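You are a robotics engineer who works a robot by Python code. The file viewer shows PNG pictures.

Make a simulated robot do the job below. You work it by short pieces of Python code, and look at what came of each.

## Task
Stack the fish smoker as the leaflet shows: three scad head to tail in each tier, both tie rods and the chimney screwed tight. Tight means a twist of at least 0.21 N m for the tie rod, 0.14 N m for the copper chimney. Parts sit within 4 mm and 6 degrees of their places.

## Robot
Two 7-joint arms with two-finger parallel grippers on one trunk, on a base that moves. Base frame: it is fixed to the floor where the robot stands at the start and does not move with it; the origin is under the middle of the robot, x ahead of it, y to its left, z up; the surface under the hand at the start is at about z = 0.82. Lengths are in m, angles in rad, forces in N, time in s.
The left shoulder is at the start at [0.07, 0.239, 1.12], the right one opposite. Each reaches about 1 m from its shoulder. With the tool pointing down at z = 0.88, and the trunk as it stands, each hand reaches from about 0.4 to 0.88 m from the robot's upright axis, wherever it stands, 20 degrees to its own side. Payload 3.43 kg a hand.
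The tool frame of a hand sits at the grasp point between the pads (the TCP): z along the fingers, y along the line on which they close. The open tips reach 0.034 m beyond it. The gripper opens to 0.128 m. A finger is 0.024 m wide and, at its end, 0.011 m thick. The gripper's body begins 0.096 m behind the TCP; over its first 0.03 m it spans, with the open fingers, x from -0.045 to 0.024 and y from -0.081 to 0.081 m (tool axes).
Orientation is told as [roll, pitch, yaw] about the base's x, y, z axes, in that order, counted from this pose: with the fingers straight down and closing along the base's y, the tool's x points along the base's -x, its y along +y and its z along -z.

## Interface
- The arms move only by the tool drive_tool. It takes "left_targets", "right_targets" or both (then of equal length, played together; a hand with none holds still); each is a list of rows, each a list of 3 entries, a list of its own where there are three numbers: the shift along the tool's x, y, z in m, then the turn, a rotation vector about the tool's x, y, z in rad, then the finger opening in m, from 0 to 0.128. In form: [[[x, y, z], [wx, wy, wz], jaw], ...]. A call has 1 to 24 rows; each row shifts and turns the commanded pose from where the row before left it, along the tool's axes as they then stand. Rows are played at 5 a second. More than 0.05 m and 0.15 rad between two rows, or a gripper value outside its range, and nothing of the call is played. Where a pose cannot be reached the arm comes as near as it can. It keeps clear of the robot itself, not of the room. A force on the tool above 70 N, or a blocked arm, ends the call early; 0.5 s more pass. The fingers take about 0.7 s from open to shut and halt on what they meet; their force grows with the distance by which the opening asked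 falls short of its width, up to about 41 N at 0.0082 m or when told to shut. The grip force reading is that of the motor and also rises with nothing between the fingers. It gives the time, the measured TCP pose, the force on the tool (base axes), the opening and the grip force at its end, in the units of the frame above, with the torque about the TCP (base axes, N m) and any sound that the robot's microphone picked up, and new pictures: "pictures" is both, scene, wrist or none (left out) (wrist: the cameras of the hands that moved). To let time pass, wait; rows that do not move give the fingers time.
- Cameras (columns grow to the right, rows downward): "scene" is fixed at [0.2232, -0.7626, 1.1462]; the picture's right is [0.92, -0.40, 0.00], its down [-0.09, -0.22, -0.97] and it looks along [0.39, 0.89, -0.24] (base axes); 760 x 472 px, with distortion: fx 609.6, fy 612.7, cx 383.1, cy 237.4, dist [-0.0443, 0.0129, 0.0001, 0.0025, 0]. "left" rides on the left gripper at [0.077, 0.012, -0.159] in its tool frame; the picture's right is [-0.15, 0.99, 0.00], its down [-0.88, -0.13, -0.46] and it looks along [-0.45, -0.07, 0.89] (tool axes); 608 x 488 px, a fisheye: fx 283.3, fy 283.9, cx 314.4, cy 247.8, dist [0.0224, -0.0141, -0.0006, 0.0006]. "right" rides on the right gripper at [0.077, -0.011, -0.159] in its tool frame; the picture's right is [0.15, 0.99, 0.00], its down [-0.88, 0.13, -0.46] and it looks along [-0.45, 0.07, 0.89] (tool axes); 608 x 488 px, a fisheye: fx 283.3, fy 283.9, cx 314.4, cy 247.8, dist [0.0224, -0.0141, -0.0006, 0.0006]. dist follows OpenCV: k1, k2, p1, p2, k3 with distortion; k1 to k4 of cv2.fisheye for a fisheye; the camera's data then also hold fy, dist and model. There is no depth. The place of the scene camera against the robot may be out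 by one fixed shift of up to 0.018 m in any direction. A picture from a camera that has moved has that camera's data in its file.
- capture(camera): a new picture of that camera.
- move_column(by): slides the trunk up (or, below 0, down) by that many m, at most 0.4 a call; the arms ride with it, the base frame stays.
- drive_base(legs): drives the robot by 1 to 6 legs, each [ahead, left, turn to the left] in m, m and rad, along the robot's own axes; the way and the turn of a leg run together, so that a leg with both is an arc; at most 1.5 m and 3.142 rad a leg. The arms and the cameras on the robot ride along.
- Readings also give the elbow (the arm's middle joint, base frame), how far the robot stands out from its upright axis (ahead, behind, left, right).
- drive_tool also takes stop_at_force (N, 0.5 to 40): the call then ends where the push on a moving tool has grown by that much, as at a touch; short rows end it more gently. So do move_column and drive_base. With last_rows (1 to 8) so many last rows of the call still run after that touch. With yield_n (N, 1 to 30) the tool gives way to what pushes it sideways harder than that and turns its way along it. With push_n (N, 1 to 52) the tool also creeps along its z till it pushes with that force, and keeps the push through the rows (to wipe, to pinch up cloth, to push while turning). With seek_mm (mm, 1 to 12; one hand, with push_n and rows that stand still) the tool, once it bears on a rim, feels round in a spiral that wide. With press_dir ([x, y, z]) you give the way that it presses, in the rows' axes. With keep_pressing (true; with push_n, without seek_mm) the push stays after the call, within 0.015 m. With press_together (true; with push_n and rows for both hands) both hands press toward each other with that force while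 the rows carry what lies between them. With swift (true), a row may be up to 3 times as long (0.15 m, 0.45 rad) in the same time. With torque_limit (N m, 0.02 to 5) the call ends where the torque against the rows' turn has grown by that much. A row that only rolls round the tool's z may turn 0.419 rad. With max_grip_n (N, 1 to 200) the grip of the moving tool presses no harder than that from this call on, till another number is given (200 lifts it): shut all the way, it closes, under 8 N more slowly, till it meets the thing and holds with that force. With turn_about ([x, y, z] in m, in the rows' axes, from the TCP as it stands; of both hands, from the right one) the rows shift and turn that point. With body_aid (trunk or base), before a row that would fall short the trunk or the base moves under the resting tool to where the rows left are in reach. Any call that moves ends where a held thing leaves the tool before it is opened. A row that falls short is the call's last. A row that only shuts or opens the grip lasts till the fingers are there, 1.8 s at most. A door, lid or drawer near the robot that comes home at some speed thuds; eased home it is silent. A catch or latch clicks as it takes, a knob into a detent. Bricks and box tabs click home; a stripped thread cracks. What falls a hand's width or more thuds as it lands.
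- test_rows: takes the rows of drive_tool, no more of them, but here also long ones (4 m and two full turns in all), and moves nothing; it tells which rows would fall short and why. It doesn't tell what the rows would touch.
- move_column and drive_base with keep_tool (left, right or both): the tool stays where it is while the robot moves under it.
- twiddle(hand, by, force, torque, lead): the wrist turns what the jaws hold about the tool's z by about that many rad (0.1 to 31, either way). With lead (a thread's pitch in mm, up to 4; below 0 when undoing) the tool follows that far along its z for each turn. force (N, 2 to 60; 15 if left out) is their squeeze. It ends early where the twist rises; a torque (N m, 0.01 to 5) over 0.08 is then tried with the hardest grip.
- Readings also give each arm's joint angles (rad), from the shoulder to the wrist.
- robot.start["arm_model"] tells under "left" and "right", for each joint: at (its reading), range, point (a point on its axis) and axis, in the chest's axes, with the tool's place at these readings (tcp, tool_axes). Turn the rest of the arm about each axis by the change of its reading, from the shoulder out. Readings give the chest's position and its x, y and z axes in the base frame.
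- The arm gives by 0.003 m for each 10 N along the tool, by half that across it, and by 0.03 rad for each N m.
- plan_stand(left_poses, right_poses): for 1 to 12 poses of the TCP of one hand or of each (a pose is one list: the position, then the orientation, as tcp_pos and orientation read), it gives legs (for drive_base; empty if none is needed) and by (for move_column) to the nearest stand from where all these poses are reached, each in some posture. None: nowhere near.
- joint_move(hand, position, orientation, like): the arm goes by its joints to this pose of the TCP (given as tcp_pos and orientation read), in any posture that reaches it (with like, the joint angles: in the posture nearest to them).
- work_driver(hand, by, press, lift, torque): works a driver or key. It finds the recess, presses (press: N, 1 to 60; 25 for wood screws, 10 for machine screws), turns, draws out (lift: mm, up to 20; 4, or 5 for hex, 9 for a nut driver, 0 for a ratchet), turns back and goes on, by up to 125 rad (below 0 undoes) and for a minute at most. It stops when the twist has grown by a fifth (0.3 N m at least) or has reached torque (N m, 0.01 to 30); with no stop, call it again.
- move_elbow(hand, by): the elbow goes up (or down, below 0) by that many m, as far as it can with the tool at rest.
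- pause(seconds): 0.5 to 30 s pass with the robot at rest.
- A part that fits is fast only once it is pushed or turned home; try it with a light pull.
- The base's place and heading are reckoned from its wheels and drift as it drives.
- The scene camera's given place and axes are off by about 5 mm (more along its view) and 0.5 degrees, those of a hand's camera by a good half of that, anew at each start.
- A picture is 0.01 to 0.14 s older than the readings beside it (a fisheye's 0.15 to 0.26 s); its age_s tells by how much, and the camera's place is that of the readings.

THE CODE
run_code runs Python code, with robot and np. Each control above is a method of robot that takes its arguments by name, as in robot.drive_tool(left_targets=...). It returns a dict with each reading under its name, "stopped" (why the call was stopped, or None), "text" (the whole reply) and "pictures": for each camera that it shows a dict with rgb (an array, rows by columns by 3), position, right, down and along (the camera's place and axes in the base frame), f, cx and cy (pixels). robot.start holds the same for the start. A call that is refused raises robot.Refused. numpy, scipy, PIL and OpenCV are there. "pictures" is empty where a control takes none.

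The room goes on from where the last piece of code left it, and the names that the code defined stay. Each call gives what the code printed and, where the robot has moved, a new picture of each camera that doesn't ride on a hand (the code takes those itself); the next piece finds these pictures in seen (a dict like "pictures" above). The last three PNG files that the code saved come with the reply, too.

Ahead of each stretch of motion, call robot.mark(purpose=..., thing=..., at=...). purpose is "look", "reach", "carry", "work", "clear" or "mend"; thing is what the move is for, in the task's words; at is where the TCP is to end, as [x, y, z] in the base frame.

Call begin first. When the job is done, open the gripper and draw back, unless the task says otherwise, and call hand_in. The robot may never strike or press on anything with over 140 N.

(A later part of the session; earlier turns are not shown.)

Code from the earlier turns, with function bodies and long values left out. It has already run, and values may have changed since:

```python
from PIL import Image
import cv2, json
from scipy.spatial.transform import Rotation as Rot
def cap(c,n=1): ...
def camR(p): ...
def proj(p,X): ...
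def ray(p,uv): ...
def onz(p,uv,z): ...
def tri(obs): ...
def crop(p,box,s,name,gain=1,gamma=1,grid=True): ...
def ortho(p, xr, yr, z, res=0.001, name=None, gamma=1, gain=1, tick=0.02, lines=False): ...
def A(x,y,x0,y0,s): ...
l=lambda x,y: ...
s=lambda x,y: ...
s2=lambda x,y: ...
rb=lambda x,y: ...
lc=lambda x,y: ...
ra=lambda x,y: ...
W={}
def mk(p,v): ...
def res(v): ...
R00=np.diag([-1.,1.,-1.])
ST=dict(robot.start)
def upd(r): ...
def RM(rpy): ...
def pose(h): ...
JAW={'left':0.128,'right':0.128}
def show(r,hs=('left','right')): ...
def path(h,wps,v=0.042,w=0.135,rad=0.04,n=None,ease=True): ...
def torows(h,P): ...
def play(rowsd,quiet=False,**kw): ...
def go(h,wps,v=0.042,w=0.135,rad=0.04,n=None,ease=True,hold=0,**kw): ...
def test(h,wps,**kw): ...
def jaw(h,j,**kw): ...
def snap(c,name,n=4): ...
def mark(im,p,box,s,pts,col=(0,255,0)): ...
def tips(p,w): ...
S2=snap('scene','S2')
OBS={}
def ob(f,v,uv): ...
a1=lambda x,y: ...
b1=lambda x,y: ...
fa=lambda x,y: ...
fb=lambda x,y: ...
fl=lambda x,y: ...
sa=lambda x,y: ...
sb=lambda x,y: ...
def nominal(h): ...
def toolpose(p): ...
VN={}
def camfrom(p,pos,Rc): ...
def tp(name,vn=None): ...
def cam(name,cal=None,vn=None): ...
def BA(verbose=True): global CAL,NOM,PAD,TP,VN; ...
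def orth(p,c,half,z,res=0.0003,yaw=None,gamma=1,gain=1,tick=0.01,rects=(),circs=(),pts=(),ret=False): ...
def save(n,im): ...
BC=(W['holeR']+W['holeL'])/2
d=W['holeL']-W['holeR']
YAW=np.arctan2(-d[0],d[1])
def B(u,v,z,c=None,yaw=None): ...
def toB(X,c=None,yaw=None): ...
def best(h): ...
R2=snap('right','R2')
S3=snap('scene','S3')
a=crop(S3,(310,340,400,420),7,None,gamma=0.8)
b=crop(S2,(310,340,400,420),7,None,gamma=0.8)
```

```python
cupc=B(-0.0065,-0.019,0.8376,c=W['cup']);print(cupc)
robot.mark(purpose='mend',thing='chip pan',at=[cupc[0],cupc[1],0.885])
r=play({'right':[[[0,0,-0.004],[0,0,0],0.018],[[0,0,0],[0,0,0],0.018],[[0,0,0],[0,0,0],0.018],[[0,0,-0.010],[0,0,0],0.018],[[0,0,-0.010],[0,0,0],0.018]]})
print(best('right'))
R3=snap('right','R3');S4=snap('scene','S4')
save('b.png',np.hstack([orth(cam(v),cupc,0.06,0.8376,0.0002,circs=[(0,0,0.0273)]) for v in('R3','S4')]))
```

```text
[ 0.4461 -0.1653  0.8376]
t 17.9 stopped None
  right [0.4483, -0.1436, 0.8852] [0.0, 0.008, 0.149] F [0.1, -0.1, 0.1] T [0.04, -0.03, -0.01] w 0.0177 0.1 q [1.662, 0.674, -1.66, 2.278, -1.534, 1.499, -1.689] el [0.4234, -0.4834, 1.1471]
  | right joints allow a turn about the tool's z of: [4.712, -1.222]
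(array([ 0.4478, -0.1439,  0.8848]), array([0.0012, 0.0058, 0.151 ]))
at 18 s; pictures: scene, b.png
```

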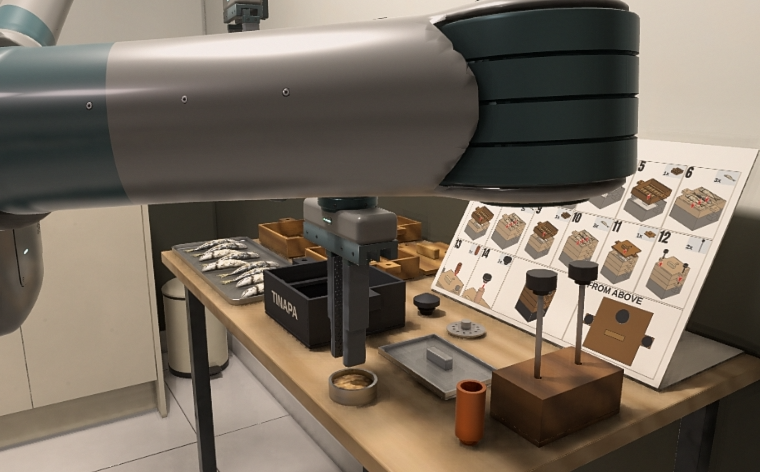

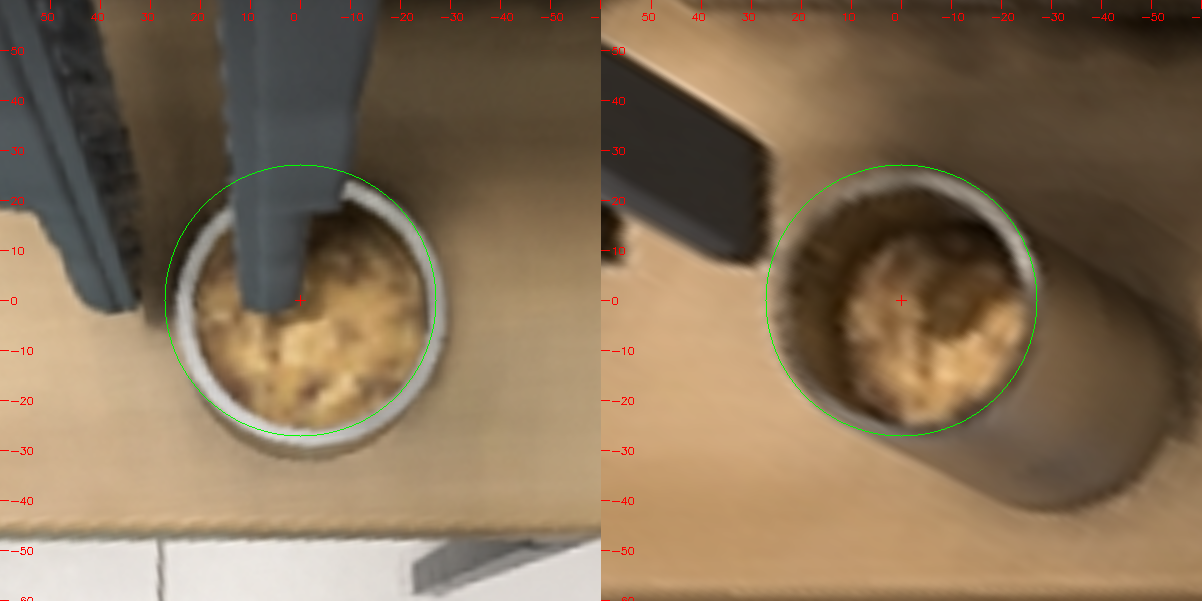

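```python
cupc=B(-0.0013,-0.0015,0.8376,c=cupc);print(cupc)
robot.mark(purpose='mend',thing='chip pan',at=[cupc[0],cupc[1],0.860])
r=go('right',[([cupc[0],cupc[1],0.882],YAW,0.074)],v=0.015,hold=1)
R4=snap('right','R4',2)
r=go('right',[([cupc[0],cupc[1],0.860],YAW,0.074)],v=0.012,stop_at_force=5)
R5=snap('right','R5',2)
save('b.png',np.hstack([orth(cam(v),cupc,0.06,0.8376,0.0002,circs=[(0,0,0.0273)]) for v in('R4','R5')]))
print(best('right'))
```

```text
[ 0.445  -0.1669  0.8376]
t 18.8 stopped None
  right [0.4458, -0.1665, 0.8813] [0.004, 0.0, 0.149] F [-0.3, -1.0, 0.0] T [-0.03, -0.01, 0.01] w 0.0739 0.0 q [1.653, 0.74, -1.662, 2.309, -1.555, 1.497, -1.723] el [0.4071, -0.5035, 1.1393]
  | right joints allow a turn about the tool's z of: [4.712, -1.222]
t 20.2 stopped None
  right [0.4453, -0.1685, 0.8593] [-0.001, -0.01, 0.149] F [0.5, 0.1, -1.2] T [-0.01, -0.01, 0.01] w 0.0739 0.1 q [1.613, 0.74, -1.686, 2.314, -1.618, 1.485, -1.716] el [0.4062, -0.503, 1.124]
  | right joints allow a turn about the tool's z of: [4.712, -1.222]
(array([ 0.4445, -0.1686,  0.8589]), array([-0.0023, -0.0069,  0.1497]))
at 20 s; pictures: scene, b.png
```

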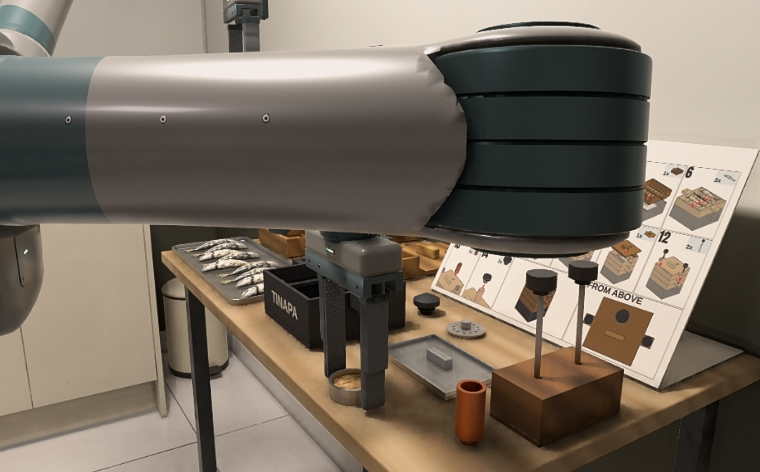

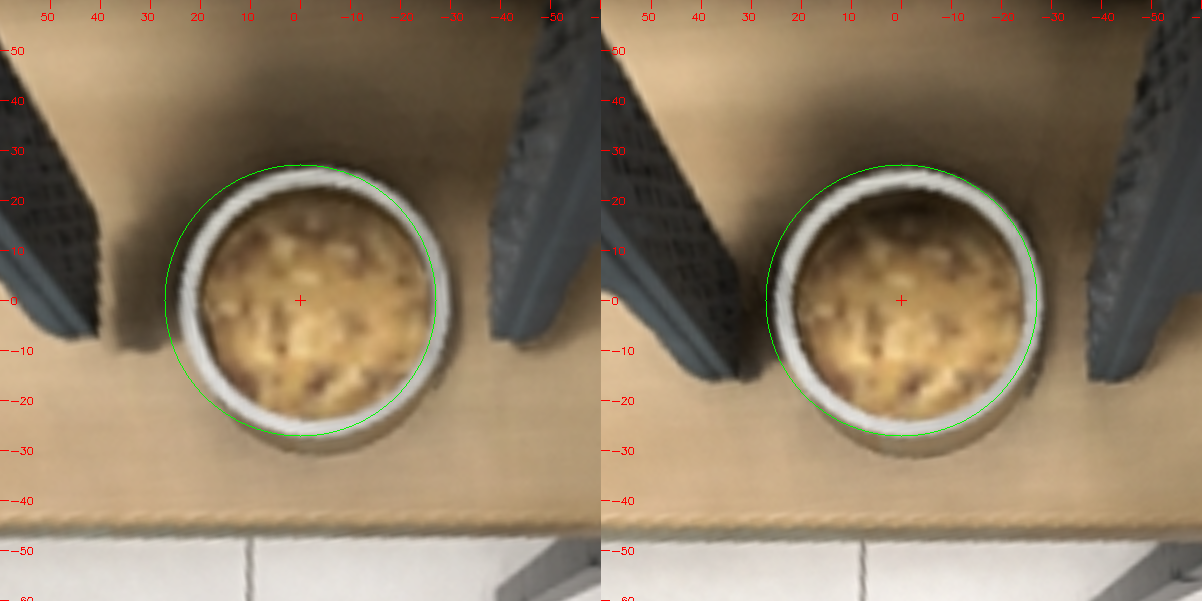

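```python
CMD={}
def meas(h):
    a,b=pose(h);c,d=best(h);d[2]+=2*np.pi*np.round((b[2]-d[2])/(2*np.pi))
    return np.r_[(a+c)/2,(b+d)/2]
for h in('left','right'):CMD[h]=meas(h)
CMD['right'][3:5]*=0.4
def cpose(h): return CMD[h][:3].copy(),CMD[h][3:6].copy()
def path(h,wps,v=0.042,w=0.135,rad=0.04,n=None,ease=True):
    p,o=cpose(h); pts=[np.r_[p,o,JAW[h]]]
    for pos,ori,j in wps:
        ori=pts[-1][3:6] if ori is None else (np.array([0,0,ori]) if np.isscalar(ori) else np.array(ori))
        pts.append(np.r_[pos,ori,pts[-1][6] if j is None else j])
    dense=[pts[0]]
    for i in range(1,len(pts)-1):
        a,b,c=pts[i-1],pts[i],pts[i+1]
        la=np.linalg.norm(b[:3]-a[:3])+1e-9;lb=np.linalg.norm(c[:3]-b[:3])+1e-9
        rr=rad[i-1] if not np.isscalar(rad) else rad
        s0=b+(a-b)*min(rr/la,0.5);s1=b+(c-b)*min(rr/lb,0.5)
        for t in np.linspace(0,1,9): dense.append((1-t)**2*s0+2*t*(1-t)*b+t*t*s1)
    dense.append(pts[-1]);D=np.array(dense);df=np.diff(D,axis=0)
    c=np.maximum(np.linalg.norm(df[:,:3],axis=1)/v,np.linalg.norm(df[:,3:6],axis=1)/w)+1e-9
    s=np.r_[0,np.cumsum(c)];T=s[-1]
    if n is None: n=max(1,int(np.ceil(T+(1.2 if ease and T>1 else 0))))
    wt=np.ones(n)
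    if ease and n>=3: wt[0]=0.55;wt[-1]=0.4
    if ease and n>=6: wt[-2]=0.8
    u=np.cumsum(wt)/wt.sum()*T
    P=[np.array([np.interp(x,s,D[:,k]) for k in range(7)]) for x in u]
    # openings change in steps of at least 4 mm
    j=JAW[h];fin=P[-1][6]
    for q in P:
        if abs(q[6]-j)>=0.004 and (abs(fin-q[6])>=0.004 or abs(fin-q[6])<1e-6): j=q[6]
        elif abs(fin-q[6])<0.004 and abs(q[6]-j)>=0.004: j=fin
        q[6]=j
    P[-1][6]=fin
    return P
def torows(h,P):
    p,o=cpose(h);R=RM(o);rows=[]
    for q in P:
        R2=RM(q[3:6]);rows.append([(R.T@(q[:3]-p)).tolist(),Rot.from_matrix(R.T@R2).as_rotvec().tolist(),float(np.clip(q[6],0,0.128))]);p=q[:3];R=R2
    return rows
def advance(h,rows):
    p,o=cpose(h);R=RM(o);yaw=o[2]
    for t,wv,j in rows:
        p=p+R@np.array(t);R=R@Rot.from_rotvec(wv).as_matrix()
        e=Rot.from_matrix(R@R00).as_euler('xyz');e[2]+=2*np.pi*np.round((yaw-e[2])/(2*np.pi));yaw=e[2]
    CMD[h]=np.r_[p,e]
MEAS={}
def resync(h,hard):
    m=meas(h);m[5]+=2*np.pi*np.round((CMD[h][5]-m[5])/(2*np.pi));MEAS[h]=m.copy()
    Fc=np.array(ST[h+'_contact_force']);Tq=np.array(ST[h+'_torque'])
    if np.linalg.norm(Fc)>2.5: m[:3]-=Fc*[0.00015,0.00015,0.0003];m[3:]-=0.03*Tq
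    e=m-CMD[h]
    if hard or np.linalg.norm(e[:3])>0.005 or np.linalg.norm(e[3:])>0.03:
        if not hard: print('  !! off by',e)
        CMD[h][:3]=m[:3];CMD[h][3:]+=e[3:]*(1 if np.linalg.norm(e[3:])>0.015 else 0.3)
    else: CMD[h]+=e*[.4,.4,.4,.25,.25,.4]
def show(r,hs=('left','right')):
    print('t',r.get('time_s'),'stopped',r.get('stopped'))
    for h in hs: print(' ',h,MEAS.get(h),'F',r.get(h+'_mean force',r[h+'_contact_force']),'T',r[h+'_torque'],'w',r[h+'_width'],r[h+'_finger_force'],'q',r[h+'_joint angles'])
    for ln in r['text'].split('\n'):
        if not any(ln.startswith(x) for x in('left_','right_','time_s','trunk','robot x','stands','chest')): print('  |',ln)
def play(rowsd,quiet=False,**kw):
    n=max(len(x) for x in rowsd.values())
    for h,x in rowsd.items():
        while len(x)<n:x.append([[0,0,0],[0,0,0],x[-1][2]])
    for i in range(0,n,24):
        r=upd(robot.drive_tool(**{h+'_targets':x[i:i+24] for h,x in rowsd.items()},**kw))
        for h,x in rowsd.items(): JAW[h]=x[min(i+23,n-1)][2];advance(h,x[i:i+24])
        if r['stopped']:break
    for h in rowsd: resync(h,bool(r['stopped']) or 'push_n' in kw or 'yield_n' in kw)
    if not quiet: show(r,tuple(rowsd))
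    return r
robot.mark(purpose='reach',thing='chip pan',at=[cupc[0],cupc[1],0.860])
r=jaw('right',0.0,max_grip_n=20)
assert 0.048<r['right_width']<0.057
R6=snap('right','R6',2);zc=MEAS['right'][2];print('grip z',zc)
robot.mark(purpose='carry',thing='chip pan',at=B(0,0,0.865).tolist())
p=CMD['right'][:3]
r=go('right',[([p[0],p[1],0.965],YAW,None),(B(0,0,0.965),YAW,None),(B(0,0,0.885),YAW,None)],rad=0.035)
R7=snap('right','R7')
crop(R7,(130,70,500,330),4,'a.png',gamma=0.7)
```

```text
t 21.3 stopped None
  right [ 0.4455 -0.1677  0.8599 -0.0039 -0.0048  0.1495] F [0.09, 0.02, 0.17] T [-0.02, -0.01, 0.02] w 0.0527 16.6 q [1.613, 0.737, -1.684, 2.313, -1.614, 1.489, -1.716]
  | right joints allow a turn about the tool's z of: [4.712, -1.222]
grip z 0.8598542033672325
t 24.1 stopped None
  right [ 0.4956  0.0473  0.8851 -0.0022 -0.0015  0.1501] F [-0.2, -0.3, -0.5] T [0.02, -0.02, -0.04] w 0.0525 20.2 q [1.658, 0.197, -1.665, 1.883, -1.518, 1.471, -1.611]
  | right joints allow a turn about the tool's z of: [5.236, -1.222]
at 24 s; pictures: scene, a.png
```

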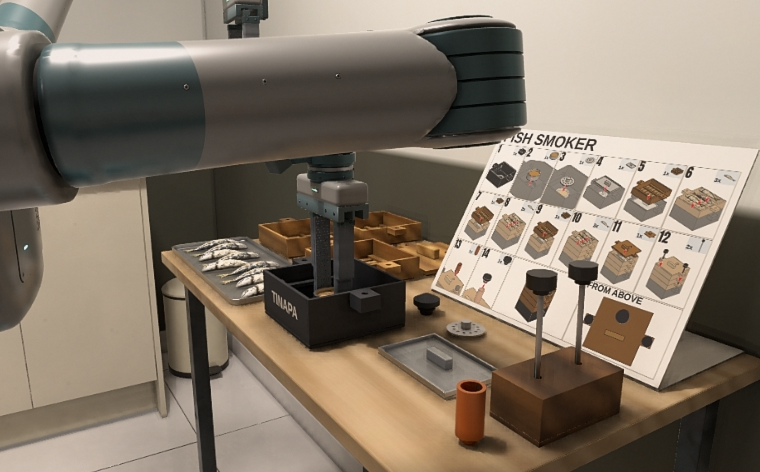

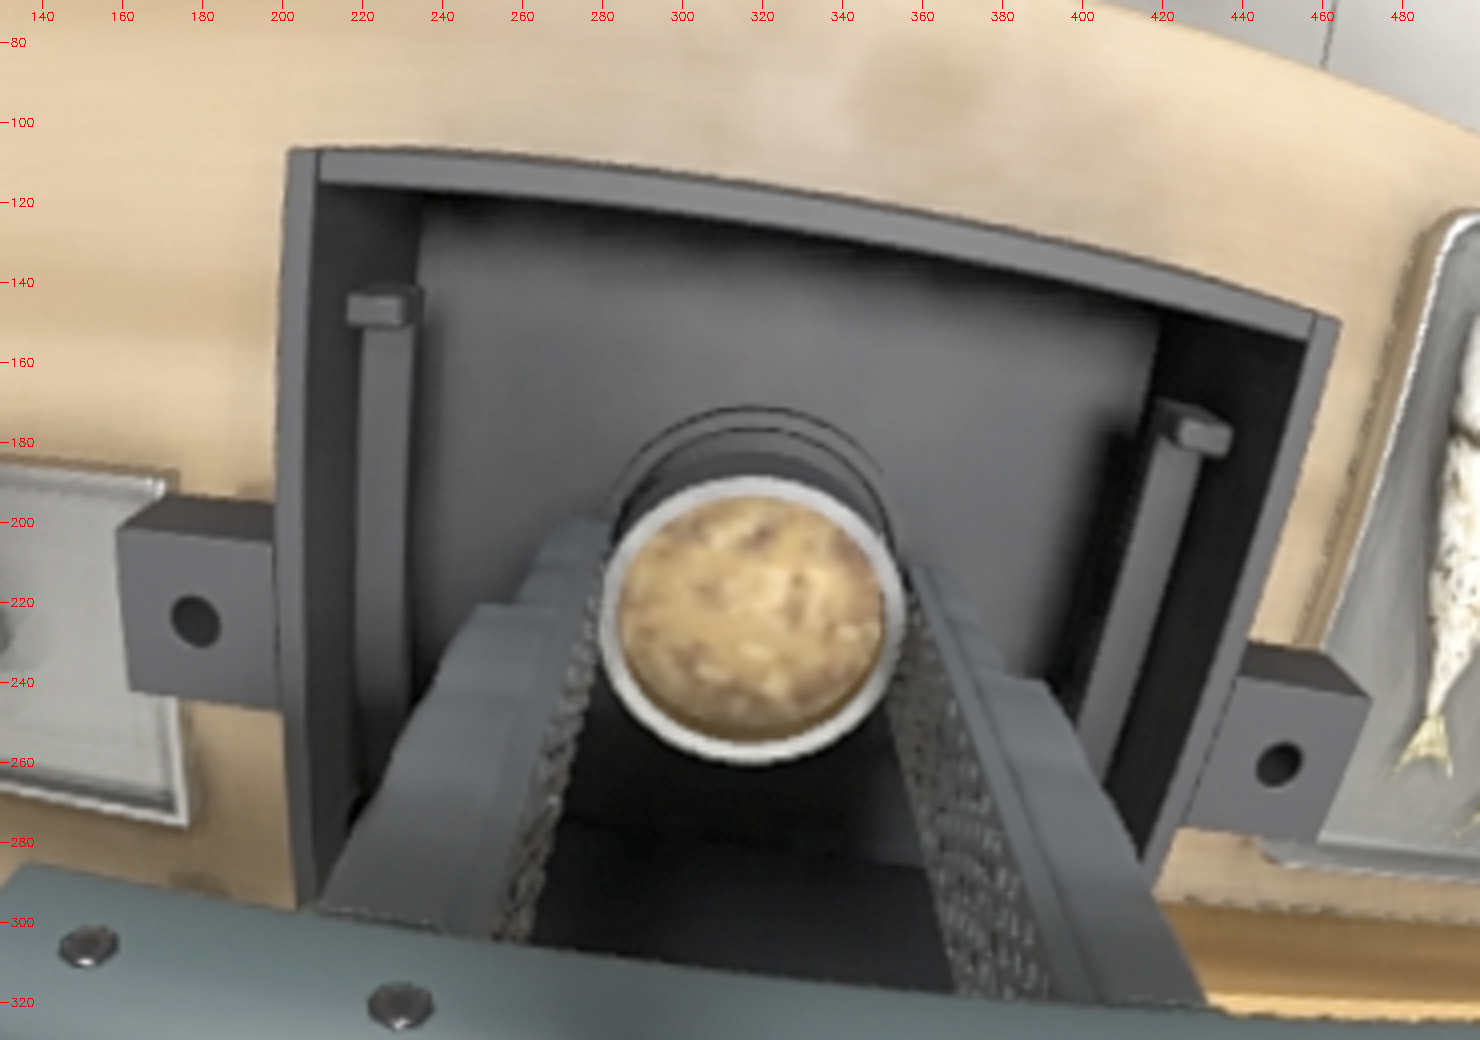

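```python
q=lambda x,y:A(x,y,130,70,4)
ob('holeR','R7',q(196,621));ob('holeL','R7',q(1278,764));ob('nearR','R7',q(288,148));ob('nearL','R7',q(1341,322));ob('postRn','R7',q(377,309));ob('postLn','R7',q(1200,435));ob('traynearL','R7',q(166,480));ob('trayfarL','R7',q(188,828))
BA(False)
BC=(W['holeR']+W['holeL'])/2;d=W['holeL']-W['holeR'];YAW=np.arctan2(-d[0],d[1]);print(BC,np.degrees(YAW),np.linalg.norm(d),W['holeR'],W['holeL'],VN['R7'])
ztop=0.8376+tp('R7')[0][2]-zc;print(tp('R7')[0],toB(tp('R7')[0]))
save('a.png',np.hstack([orth(cam('R7'),BC,0.045,ztop,0.00015,circs=[(0,0,0.0270)]),orth(cam('R7'),BC,0.045,0.827,0.00015,gamma=0.6,circs=[(0,0,0.0285),(0,0,0.0315)])]))
```

```text
cal {'left': array([ 0.002 ,  0.0022,  0.001 ,  0.0001, -0.0003, -0.002 ]), 'right': array([-0.0004, -0.0022, -0.0015, -0.0008, -0.0049,  0.0001]), 'scene': array([ 0.0033,  0.0217,  0.005 , -0.0081, -0.0035, -0.0076])} [0.0115 0.034 ] rms 0.7879409211700087
captop [0.6335 0.0203 0.8502] {'R0': [0.4, 0.6], 'L0': [-2.1, 1.3], 'S0': [-0.7, 1.2]}
[0.4959 0.0471 0.8886] 8.642731337688714 0.18254851986416123 [ 0.5096 -0.0431  0.8886] [0.4821 0.1374 0.8887] [-0.     -0.0007  0.0001  0.      0.0002 -0.0001]
[0.4958 0.0467 0.8854] [-0.0001 -0.0004  0.8854]
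at 24 s; pictures: a.png
```

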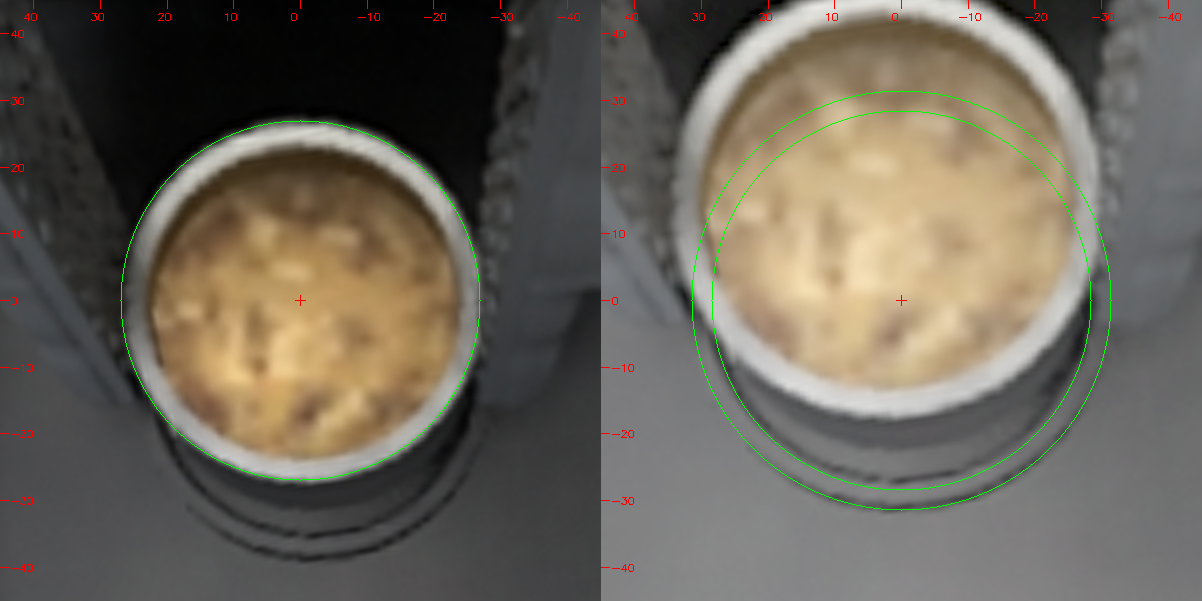

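```python
robot.mark(purpose='carry',thing='chip pan',at=B(0,0,0.864).tolist())
p=CMD['right'][:3]
r=go('right',[([p[0],p[1]+0.0003,0.860],None,None)],v=0.005,ease=False,stop_at_force=4)
R8=snap('right','R8')
ztop=0.8376+tp('R8')[0][2]-zc;print(ztop)
crop(R8,(230,150,410,290),6,'a.png',gamma=0.7)
```

```text
t 25.9 stopped stopped in row 6 (right hand): the force on the tool changed by as much as was asked; the commanded pose now lies on the row's line, as far along as the tool got
  right [ 0.4954  0.0471  0.8686 -0.0027 -0.0007  0.1492] F [-0.5, 0.6, 1.3] T [0.05, -0.01, 0.04] w 0.0525 20.3 q [1.634, 0.195, -1.682, 1.88, -1.548, 1.457, -1.611]
  | right joints allow a turn about the tool's z of: [4.538, -1.396]
  | stopped in row 6 (right hand): the force on the tool changed by as much as was asked; the commanded pose now lies on the row's line, as far along as the tool got
0.8463410307273109
at 26 s; pictures: scene, a.png
```

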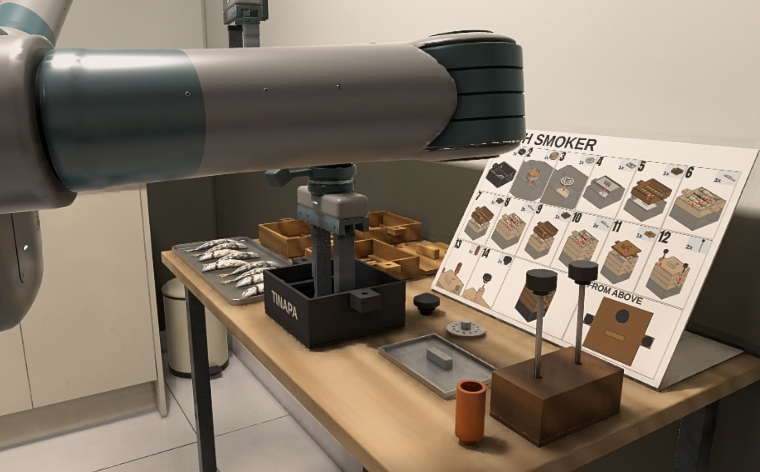

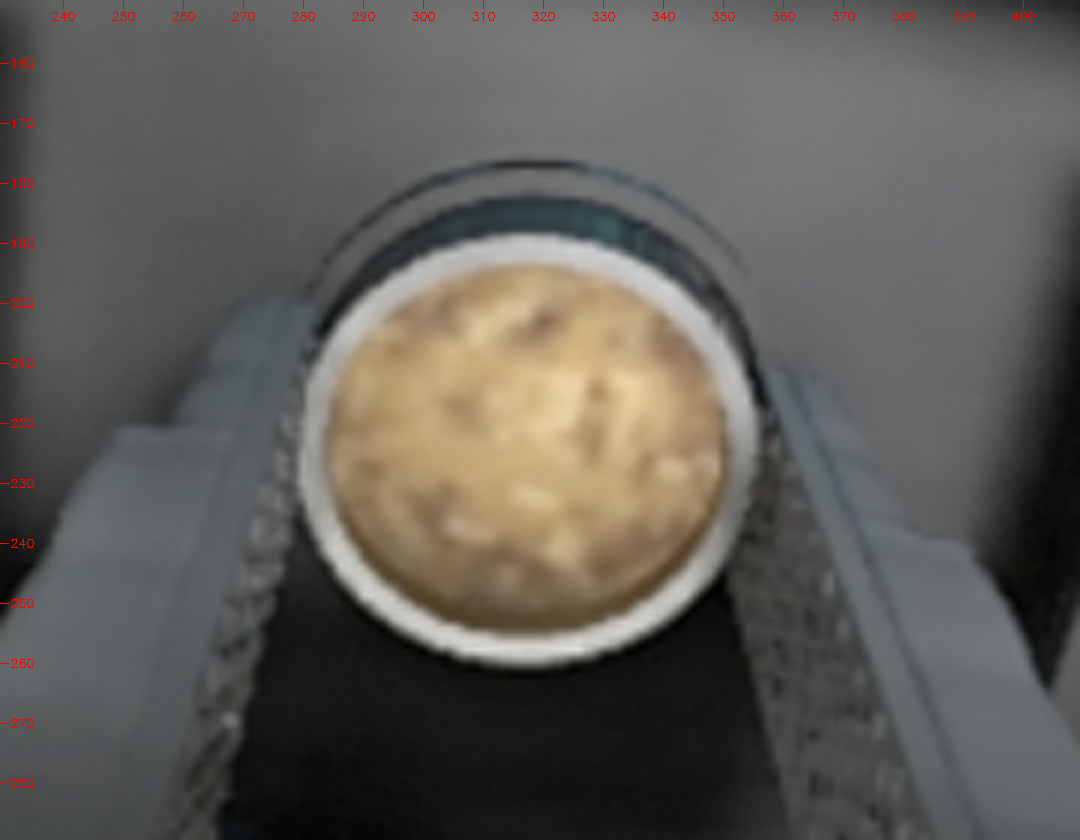

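```python
print(tri([(cam('R7'),q(421,194)),(cam('L0'),l(420,336))]))
print(tri([(cam('R7'),q(1160,316)),(cam('R0'),A(945,279,320,45,8)),(cam('R1'),a1(828,462))])[0])
for v,uv in(('R0',A(908,915,320,45,8)),('L0',l(618,765)),('R7',q(1160,316)),('R7',q(421,194))):
    print(v,[toB(onz(cam(v),uv,z)) for z in(0.822,0.826)])
save('a.png',orth(cam('R7'),BC,(0.085,0.115),0.8886,0.0002,gamma=0.7,rects=[(-.074,.074,-.076,.076),(-.069,.069,-.071,.071)]))
save('b.png',np.hstack([orth(cam('R8'),BC,0.045,z,0.00015,gamma=0.7,circs=[(0,0,0.027),(0,0,0.0283),(0,0,0.0315)]) for z in (0.8463,0.829)]))
```

```text
(array([ 0.4428, -0.0365,  0.8213]), [array([ 0. , -0.1]), array([0., 0.])])
[0.4288 0.0979 0.8428]
R0 [array([0.0702, 0.0762, 0.822 ]), array([0.0696, 0.0745, 0.826 ])]
L0 [array([ 0.0714, -0.08  ,  0.822 ]), array([ 0.0703, -0.0762,  0.826 ])]
R7 [array([-0.0635,  0.0739,  0.822 ]), array([-0.0637,  0.0723,  0.826 ])]
R7 [array([-0.065 , -0.0745,  0.822 ]), array([-0.0652, -0.0734,  0.826 ])]
at 26 s; pictures: a.png, b.png
```

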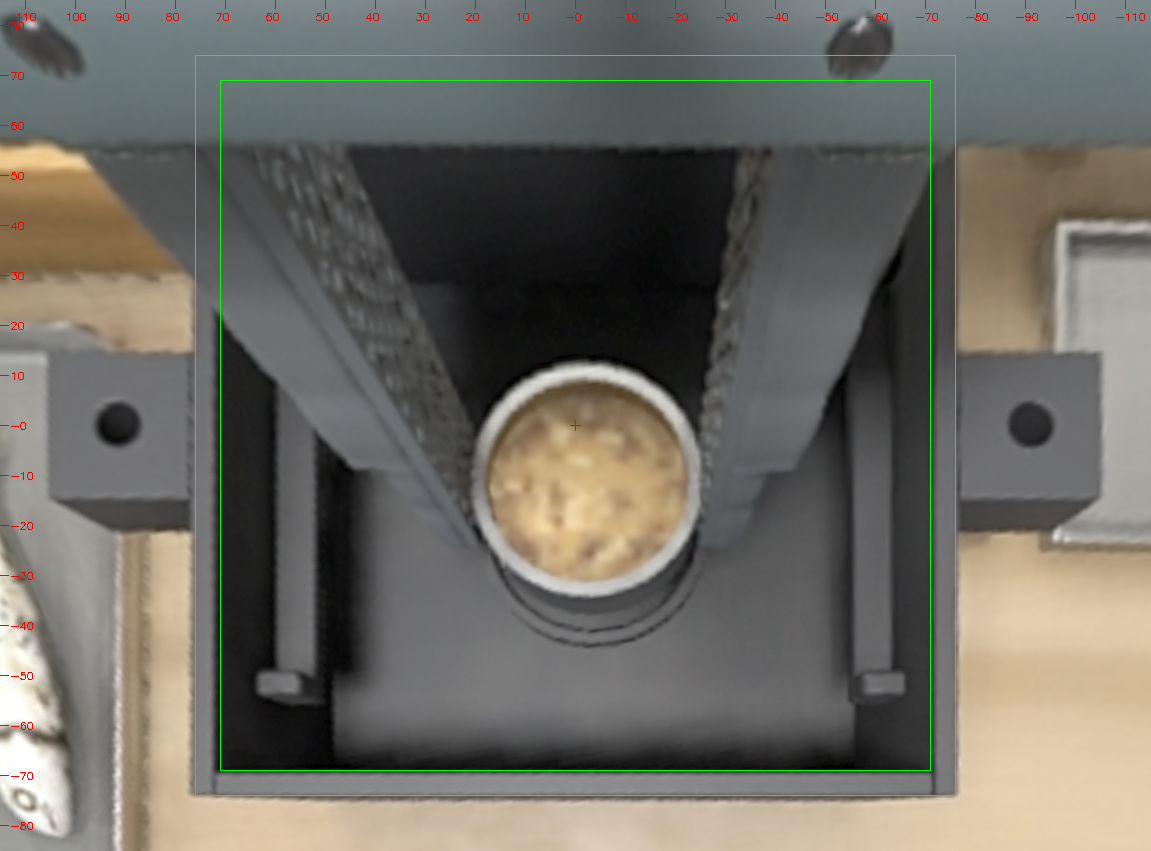

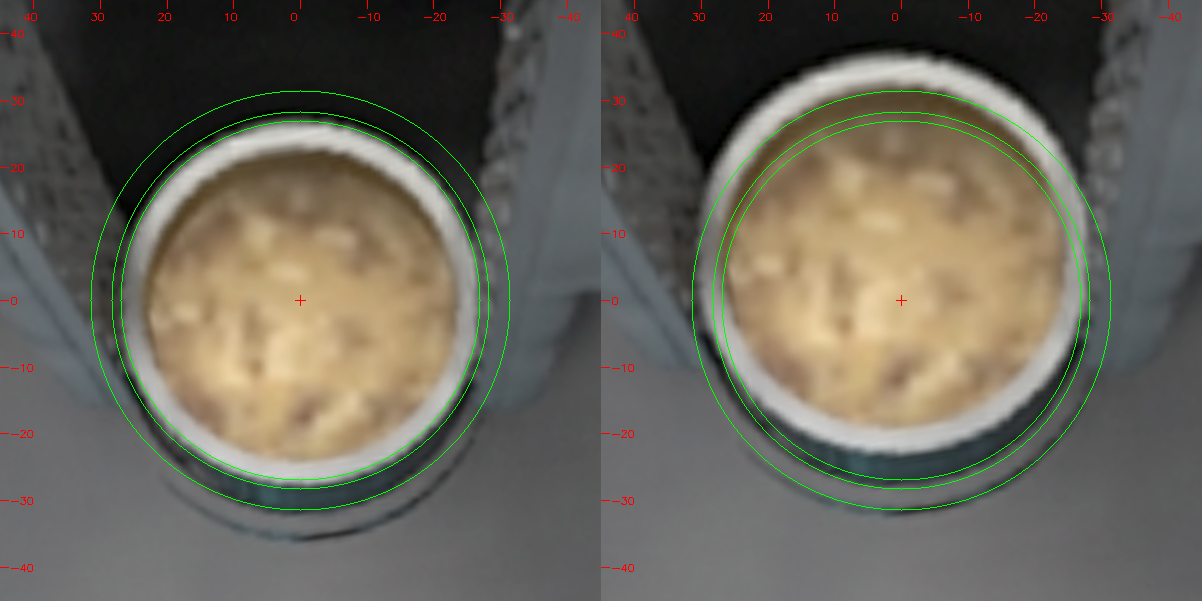

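```python
robot.mark(purpose='clear',thing='chip pan',at=B(0,0,0.94).tolist())
r=jaw('right',0.068,quiet=True)
p=CMD['right'][:3];cv_=W['covertop']
robot.mark(purpose='reach',thing='perforated cover',at=[cv_[0],cv_[1],0.862])
r=go('right',[([p[0],p[1],0.90],YAW,0.068),([p[0],p[1],0.96],YAW,0.068),([cv_[0]-0.03,cv_[1]+0.02,0.955],YAW,0.04),([cv_[0],cv_[1],0.89],YAW,0.036)],rad=[0.01,0.03,0.04])
R9=snap('right','R9')
crop(R9,(100,0,560,330),3,'a.png',gamma=0.7)
save('b.png',np.hstack([orth(cam('R9'),cv_,0.04,z,0.00015,circs=[(0,0,0.027),(0,0,0.0065)]) for z in (0.8357,0.826)]))
```

```text
t 29.1 stopped None
  right [ 0.6537 -0.0619  0.8901 -0.0018 -0.0002  0.1498] F [0.1, 0.5, 0.4] T [0.01, 0.0, -0.01] w 0.0362 0.0 q [1.627, 0.354, -1.642, 1.513, -1.52, 1.52, -2.136]
  | right joints allow a turn about the tool's z of: [5.411, -0.698]
at 29 s; pictures: scene, a.png, b.png
```

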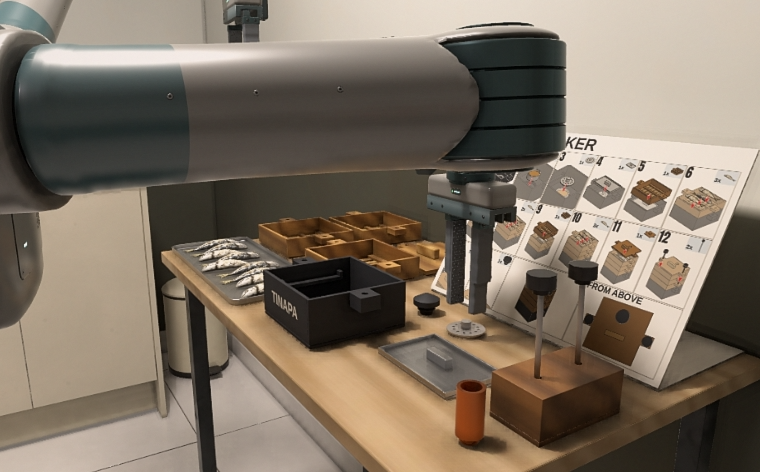

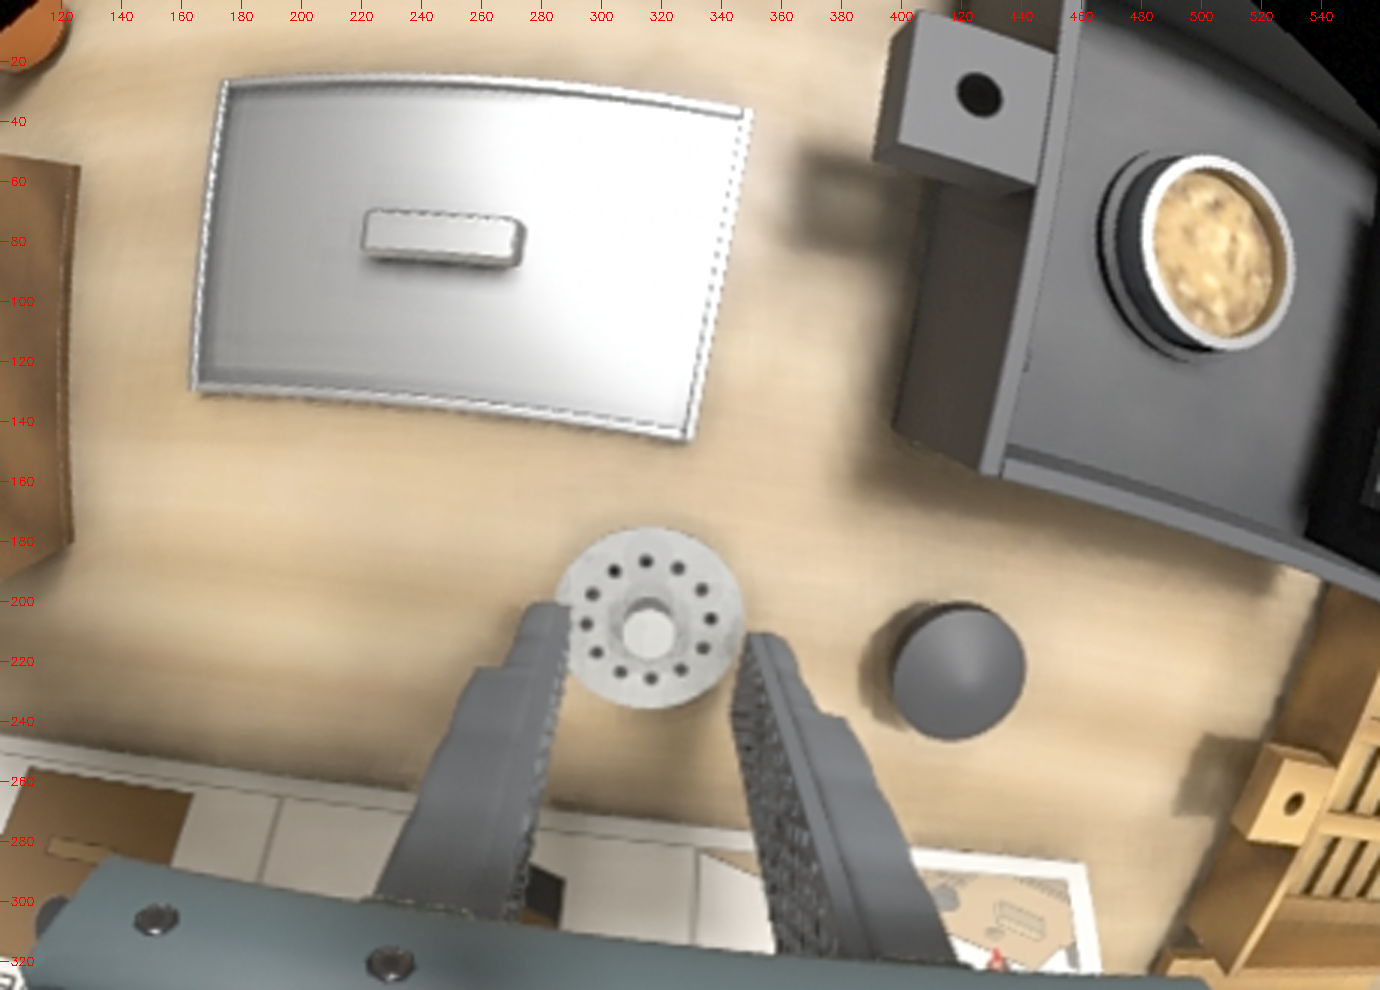

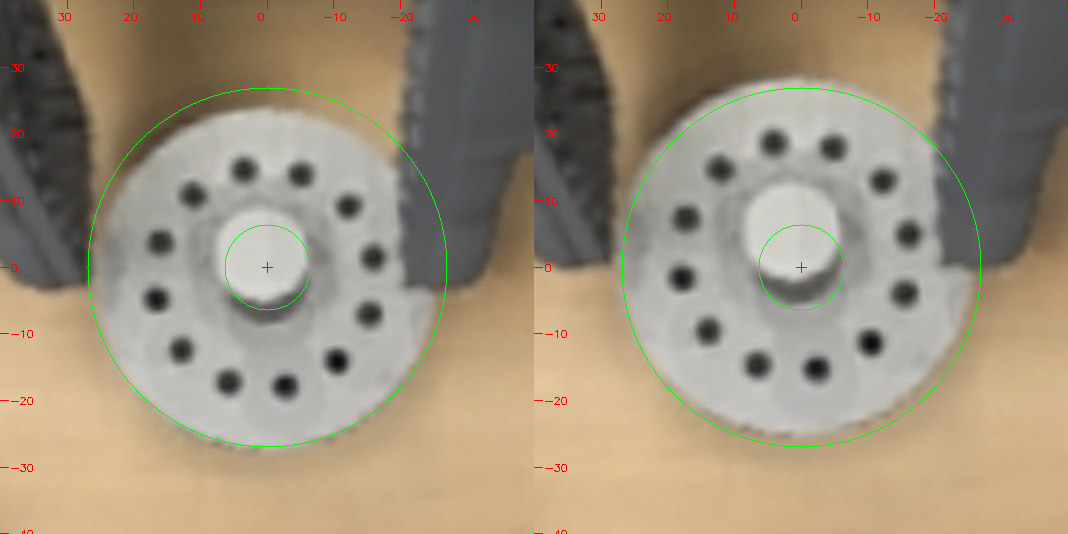

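```python
q=lambda x,y:A(x,y,100,0,3)
ob('holeR','R9',q(980,94));ob('farR','R9',q(980,473));ob('covertop','R9',q(648,634));ob('T1holeR','R9',q(1295,802))
ob('traynearL','R9',q(754,109));ob('trayfarL','R9',q(692,441));ob('trayfarR','R9',q(190,391));ob('traynearR','R9',q(219,80));ob('handletop','R9',q(439,235))
OBS['captop']={'R0':ra(1271,778),'L0':l(773,953),'R9':q(959,673),'S0':s2(160,296)}
OBS['coverdisc']={'R0':ra(1007,776),'L0':l(605,997),'R9':q(648.5,619.5),'S0':s2(398,470)}
OBS['cupin']={'R9':q(1217,252),'R8':A(529,448,230,150,6)}
BA(False)
for k in('holeR','holeL','covertop','coverdisc','captop','cupin','traynearL','trayfarL','trayfarR','traynearR','handletop','T1holeR','T1holeL'):print(k,W[k],toB(W[k]))
print(tp('R9'),VN['R9'],MEAS['right'],CMD['right'])
```

```text
cal {'left': array([ 0.0021,  0.002 ,  0.0008, -0.0005, -0.0003, -0.003 ]), 'right': array([ 0.    , -0.0027, -0.0015, -0.0018, -0.0065, -0.0009]), 'scene': array([ 0.0039,  0.0206,  0.0045, -0.0075, -0.0042, -0.0066])} [0.0115 0.034 ] rms 0.7012410583677416
holeR [ 0.5101 -0.043   0.8882] [ 0.0005 -0.0913  0.8882]
holeL [0.4822 0.1376 0.8886] [0.0001 0.0915 0.8886]
covertop [ 0.6533 -0.0636  0.8355] [ 0.139  -0.1332  0.8355]
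coverdisc [ 0.6531 -0.0637  0.8247] [ 0.1388 -0.1332  0.8247]
captop [0.6357 0.0214 0.8411] [ 0.1344 -0.0464  0.8411]
cupin [0.4959 0.0474 0.841 ] [0.0001 0.0002 0.841 ]
traynearL [ 0.5132 -0.0794  0.8261] [-0.0019 -0.1277  0.8261]
trayfarL [ 0.6018 -0.0675  0.8267] [ 0.0875 -0.1293  0.8267]
trayfarR [ 0.6216 -0.2077  0.8242] [ 0.086  -0.2708  0.8242]
traynearR [ 0.5335 -0.2182  0.8291] [-0.0026 -0.2679  0.8291]
handletop [ 0.5674 -0.143   0.8357] [ 0.0422 -0.1987  0.8357]
T1holeR [0.631  0.151  0.8604] [0.1493 0.0824 0.8604]
T1holeL [0.6032 0.3329 0.8602] [0.1491 0.2664 0.8602]
(array([ 0.6527, -0.0625,  0.8902]), array([[-0.9888, -0.1491,  0.0005],
       [-0.1491,  0.9888, -0.0015],
       [-0.0003, -0.0015, -1.    ]])) [-0.001  -0.0005  0.0001  0.0003 -0.0001  0.0002] [ 0.6537 -0.0619  0.8901 -0.0018 -0.0002  0.1498] [ 0.653  -0.0631  0.89   -0.0005 -0.0001  0.1504]
at 29 s; pictures: none, as the robot has not moved
```

```python
save('a.png',np.vstack([np.hstack([orth(cam('R9'),BC,0.045,z,0.00015,gamma=0.7,circs=[(0,0,0.027),(0,0,0.0315)]) for z in zs]) for zs in ((0.8463,0.841),(0.827,0.822))]))
crop(R9,(455,35,545,130),10,'b.png',gamma=0.6)
```

```text
at 29 s; pictures: a.png, b.png
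```

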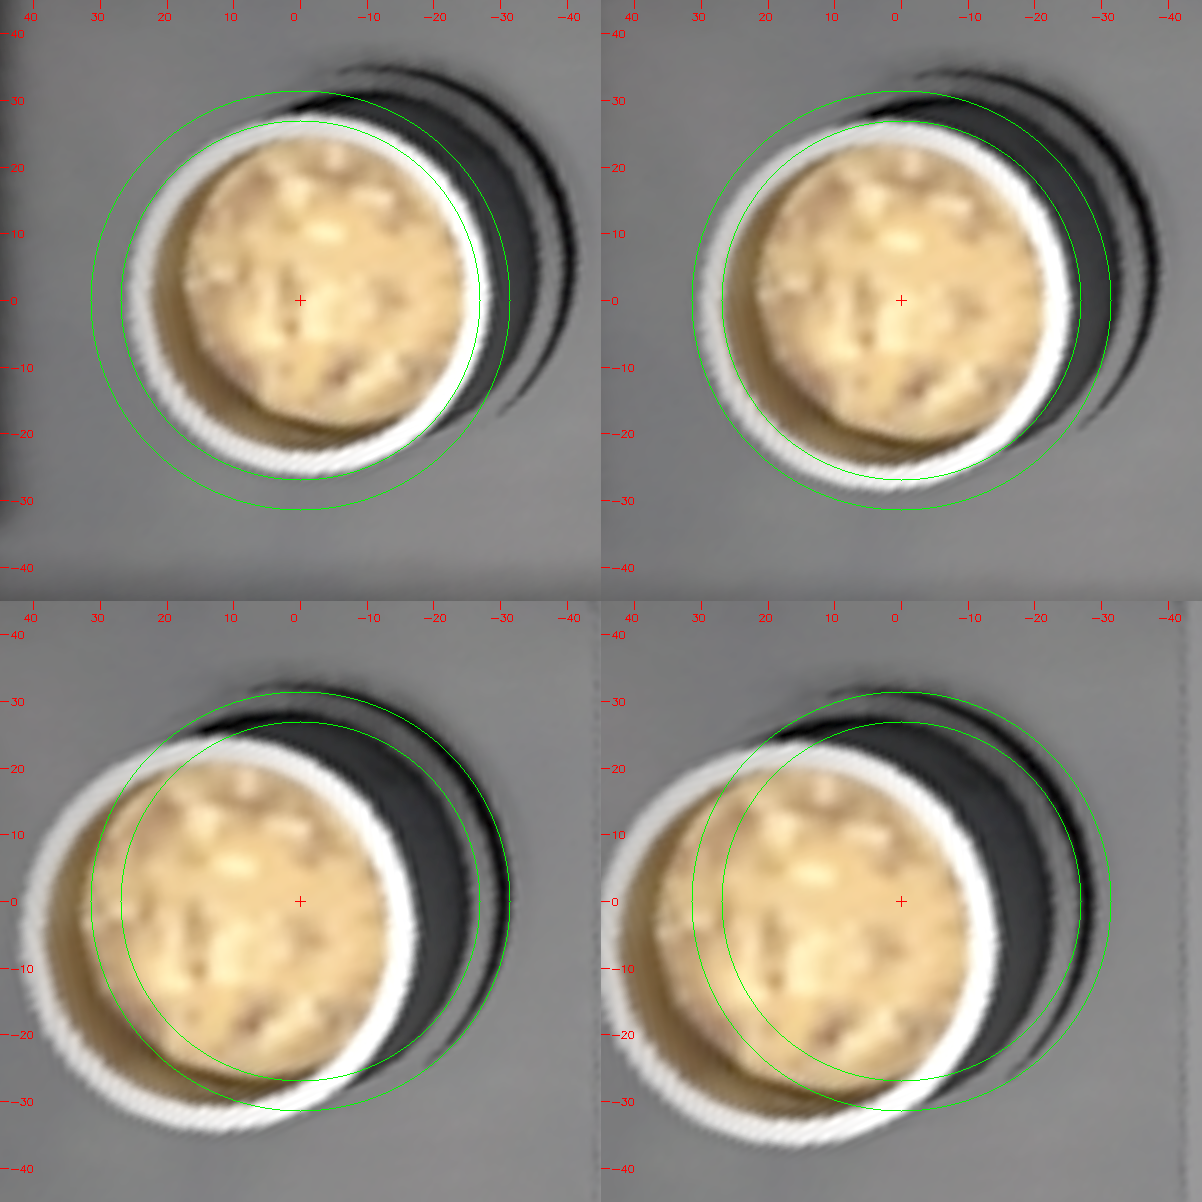

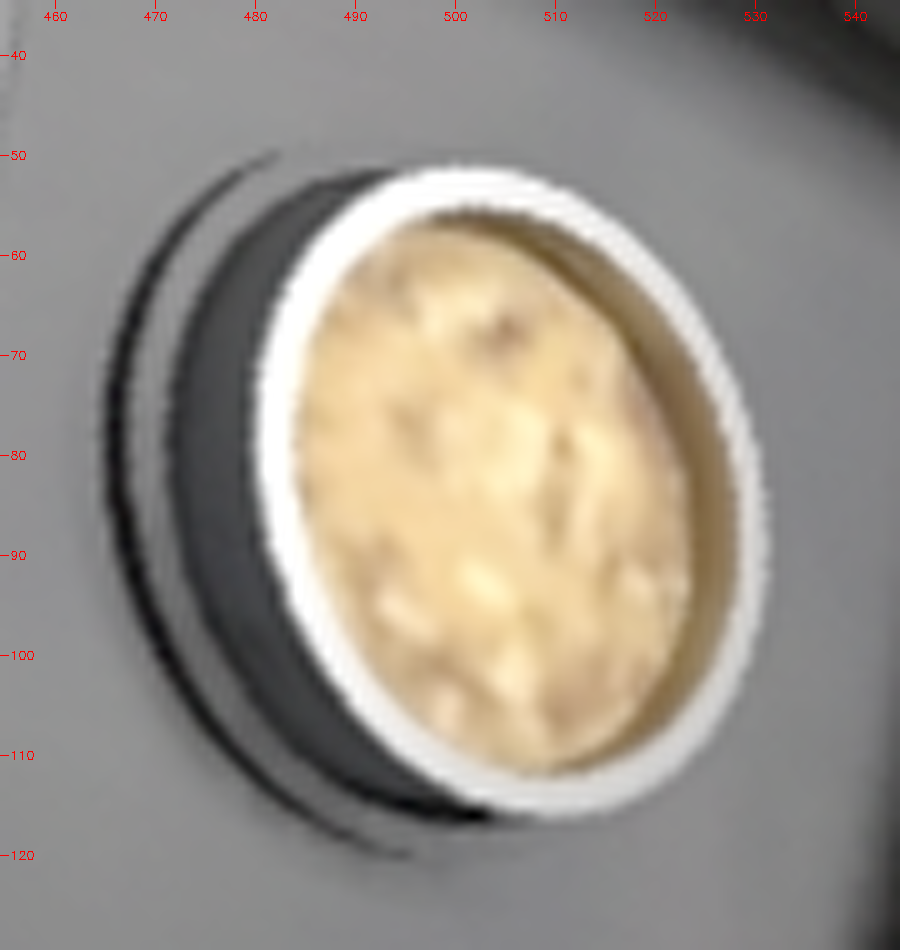

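```python
del OBS['cupin']
cv_=(W['covertop']+W['coverdisc'])/2
robot.mark(purpose='reach',thing='perforated cover',at=[cv_[0],cv_[1],0.8615])
r=go('right',[([cv_[0]+0.0003,cv_[1],0.8615],YAW,0.036)],v=0.012,stop_at_force=5)
R10=snap('right','R10',2)
save('b.png',orth(cam('R10'),cv_,0.04,0.825,0.00015,circs=[(0,0,0.027)]))
if not r['stopped']:
    r=jaw('right',0.0,max_grip_n=20);zc=MEAS['right'][2]
```

```text
t 30.9 stopped None
  right [ 0.6519 -0.0642  0.8606 -0.0019  0.0005  0.1492] F [0.0, -0.1, 0.6] T [0.0, 0.01, 0.0] w 0.0362 0.0 q [1.585, 0.356, -1.66, 1.511, -1.557, 1.485, -2.138]
  | right joints allow a turn about the tool's z of: [5.061, -0.698]
t 32.5 stopped None
  right [ 0.6517 -0.0633  0.8603 -0.0019  0.0022  0.1504] F [0.04, -0.03, 0.09] T [0.0, 0.02, -0.02] w 0.0126 19.1 q [1.585, 0.354, -1.66, 1.51, -1.555, 1.489, -2.138]
  | right joints allow a turn about the tool's z of: [5.061, -0.698]
at 32 s; pictures: scene, b.png
```

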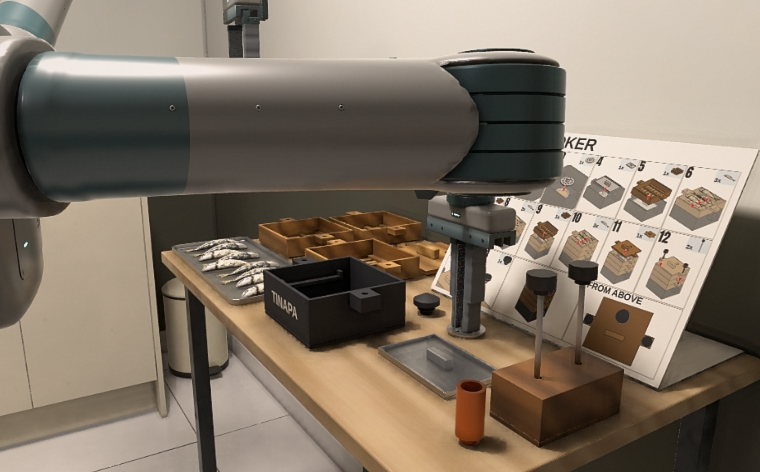

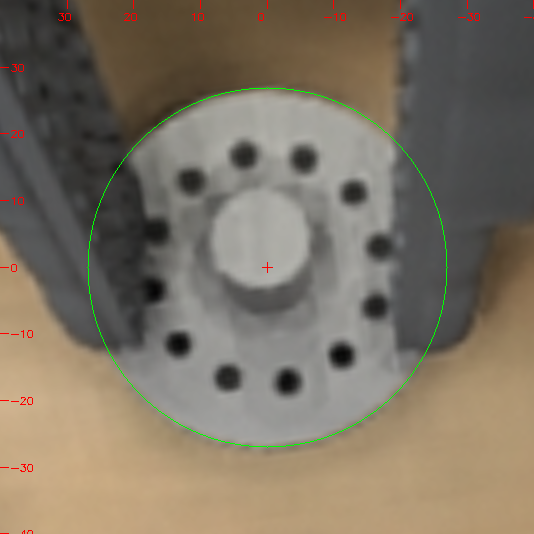

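```python
BC=(W['holeR']+W['holeL'])/2;d=W['holeL']-W['holeR'];YAW=np.arctan2(-d[0],d[1])
off=toB(cv_,c=MEAS['right'][:3]);print(off)
robot.mark(purpose='carry',thing='perforated cover',at=B(-off[0],0,0.883).tolist())
p=CMD['right'][:3]
r=go('right',[([p[0],p[1],0.96],YAW,None),(B(-off[0],0,0.96),YAW,None),(B(-off[0],0,0.897),YAW,None)],rad=0.035)
R11=snap('right','R11')
crop(R11,(130,70,500,330),4,'a.png',gamma=0.7)
z=0.825+MEAS['right'][2]-zc
save('b.png',np.hstack([orth(cam('R11'),BC,0.045,zz,0.00015,gamma=0.8,circs=[(0,0,0.027)]) for zz in (z,0.8445)]))
```

```text
[ 0.0014 -0.0006  0.8301]
t 35.0 stopped None
  right [ 0.4951  0.0465  0.8972 -0.0026  0.0014  0.1498] F [-0.5, 0.0, -0.1] T [-0.02, -0.01, -0.03] w 0.0126 18.7 q [1.669, 0.197, -1.644, 1.883, -1.499, 1.491, -1.614]
  | right joints allow a turn about the tool's z of: [5.236, -1.222]
at 35 s; pictures: scene, a.png, b.png
```

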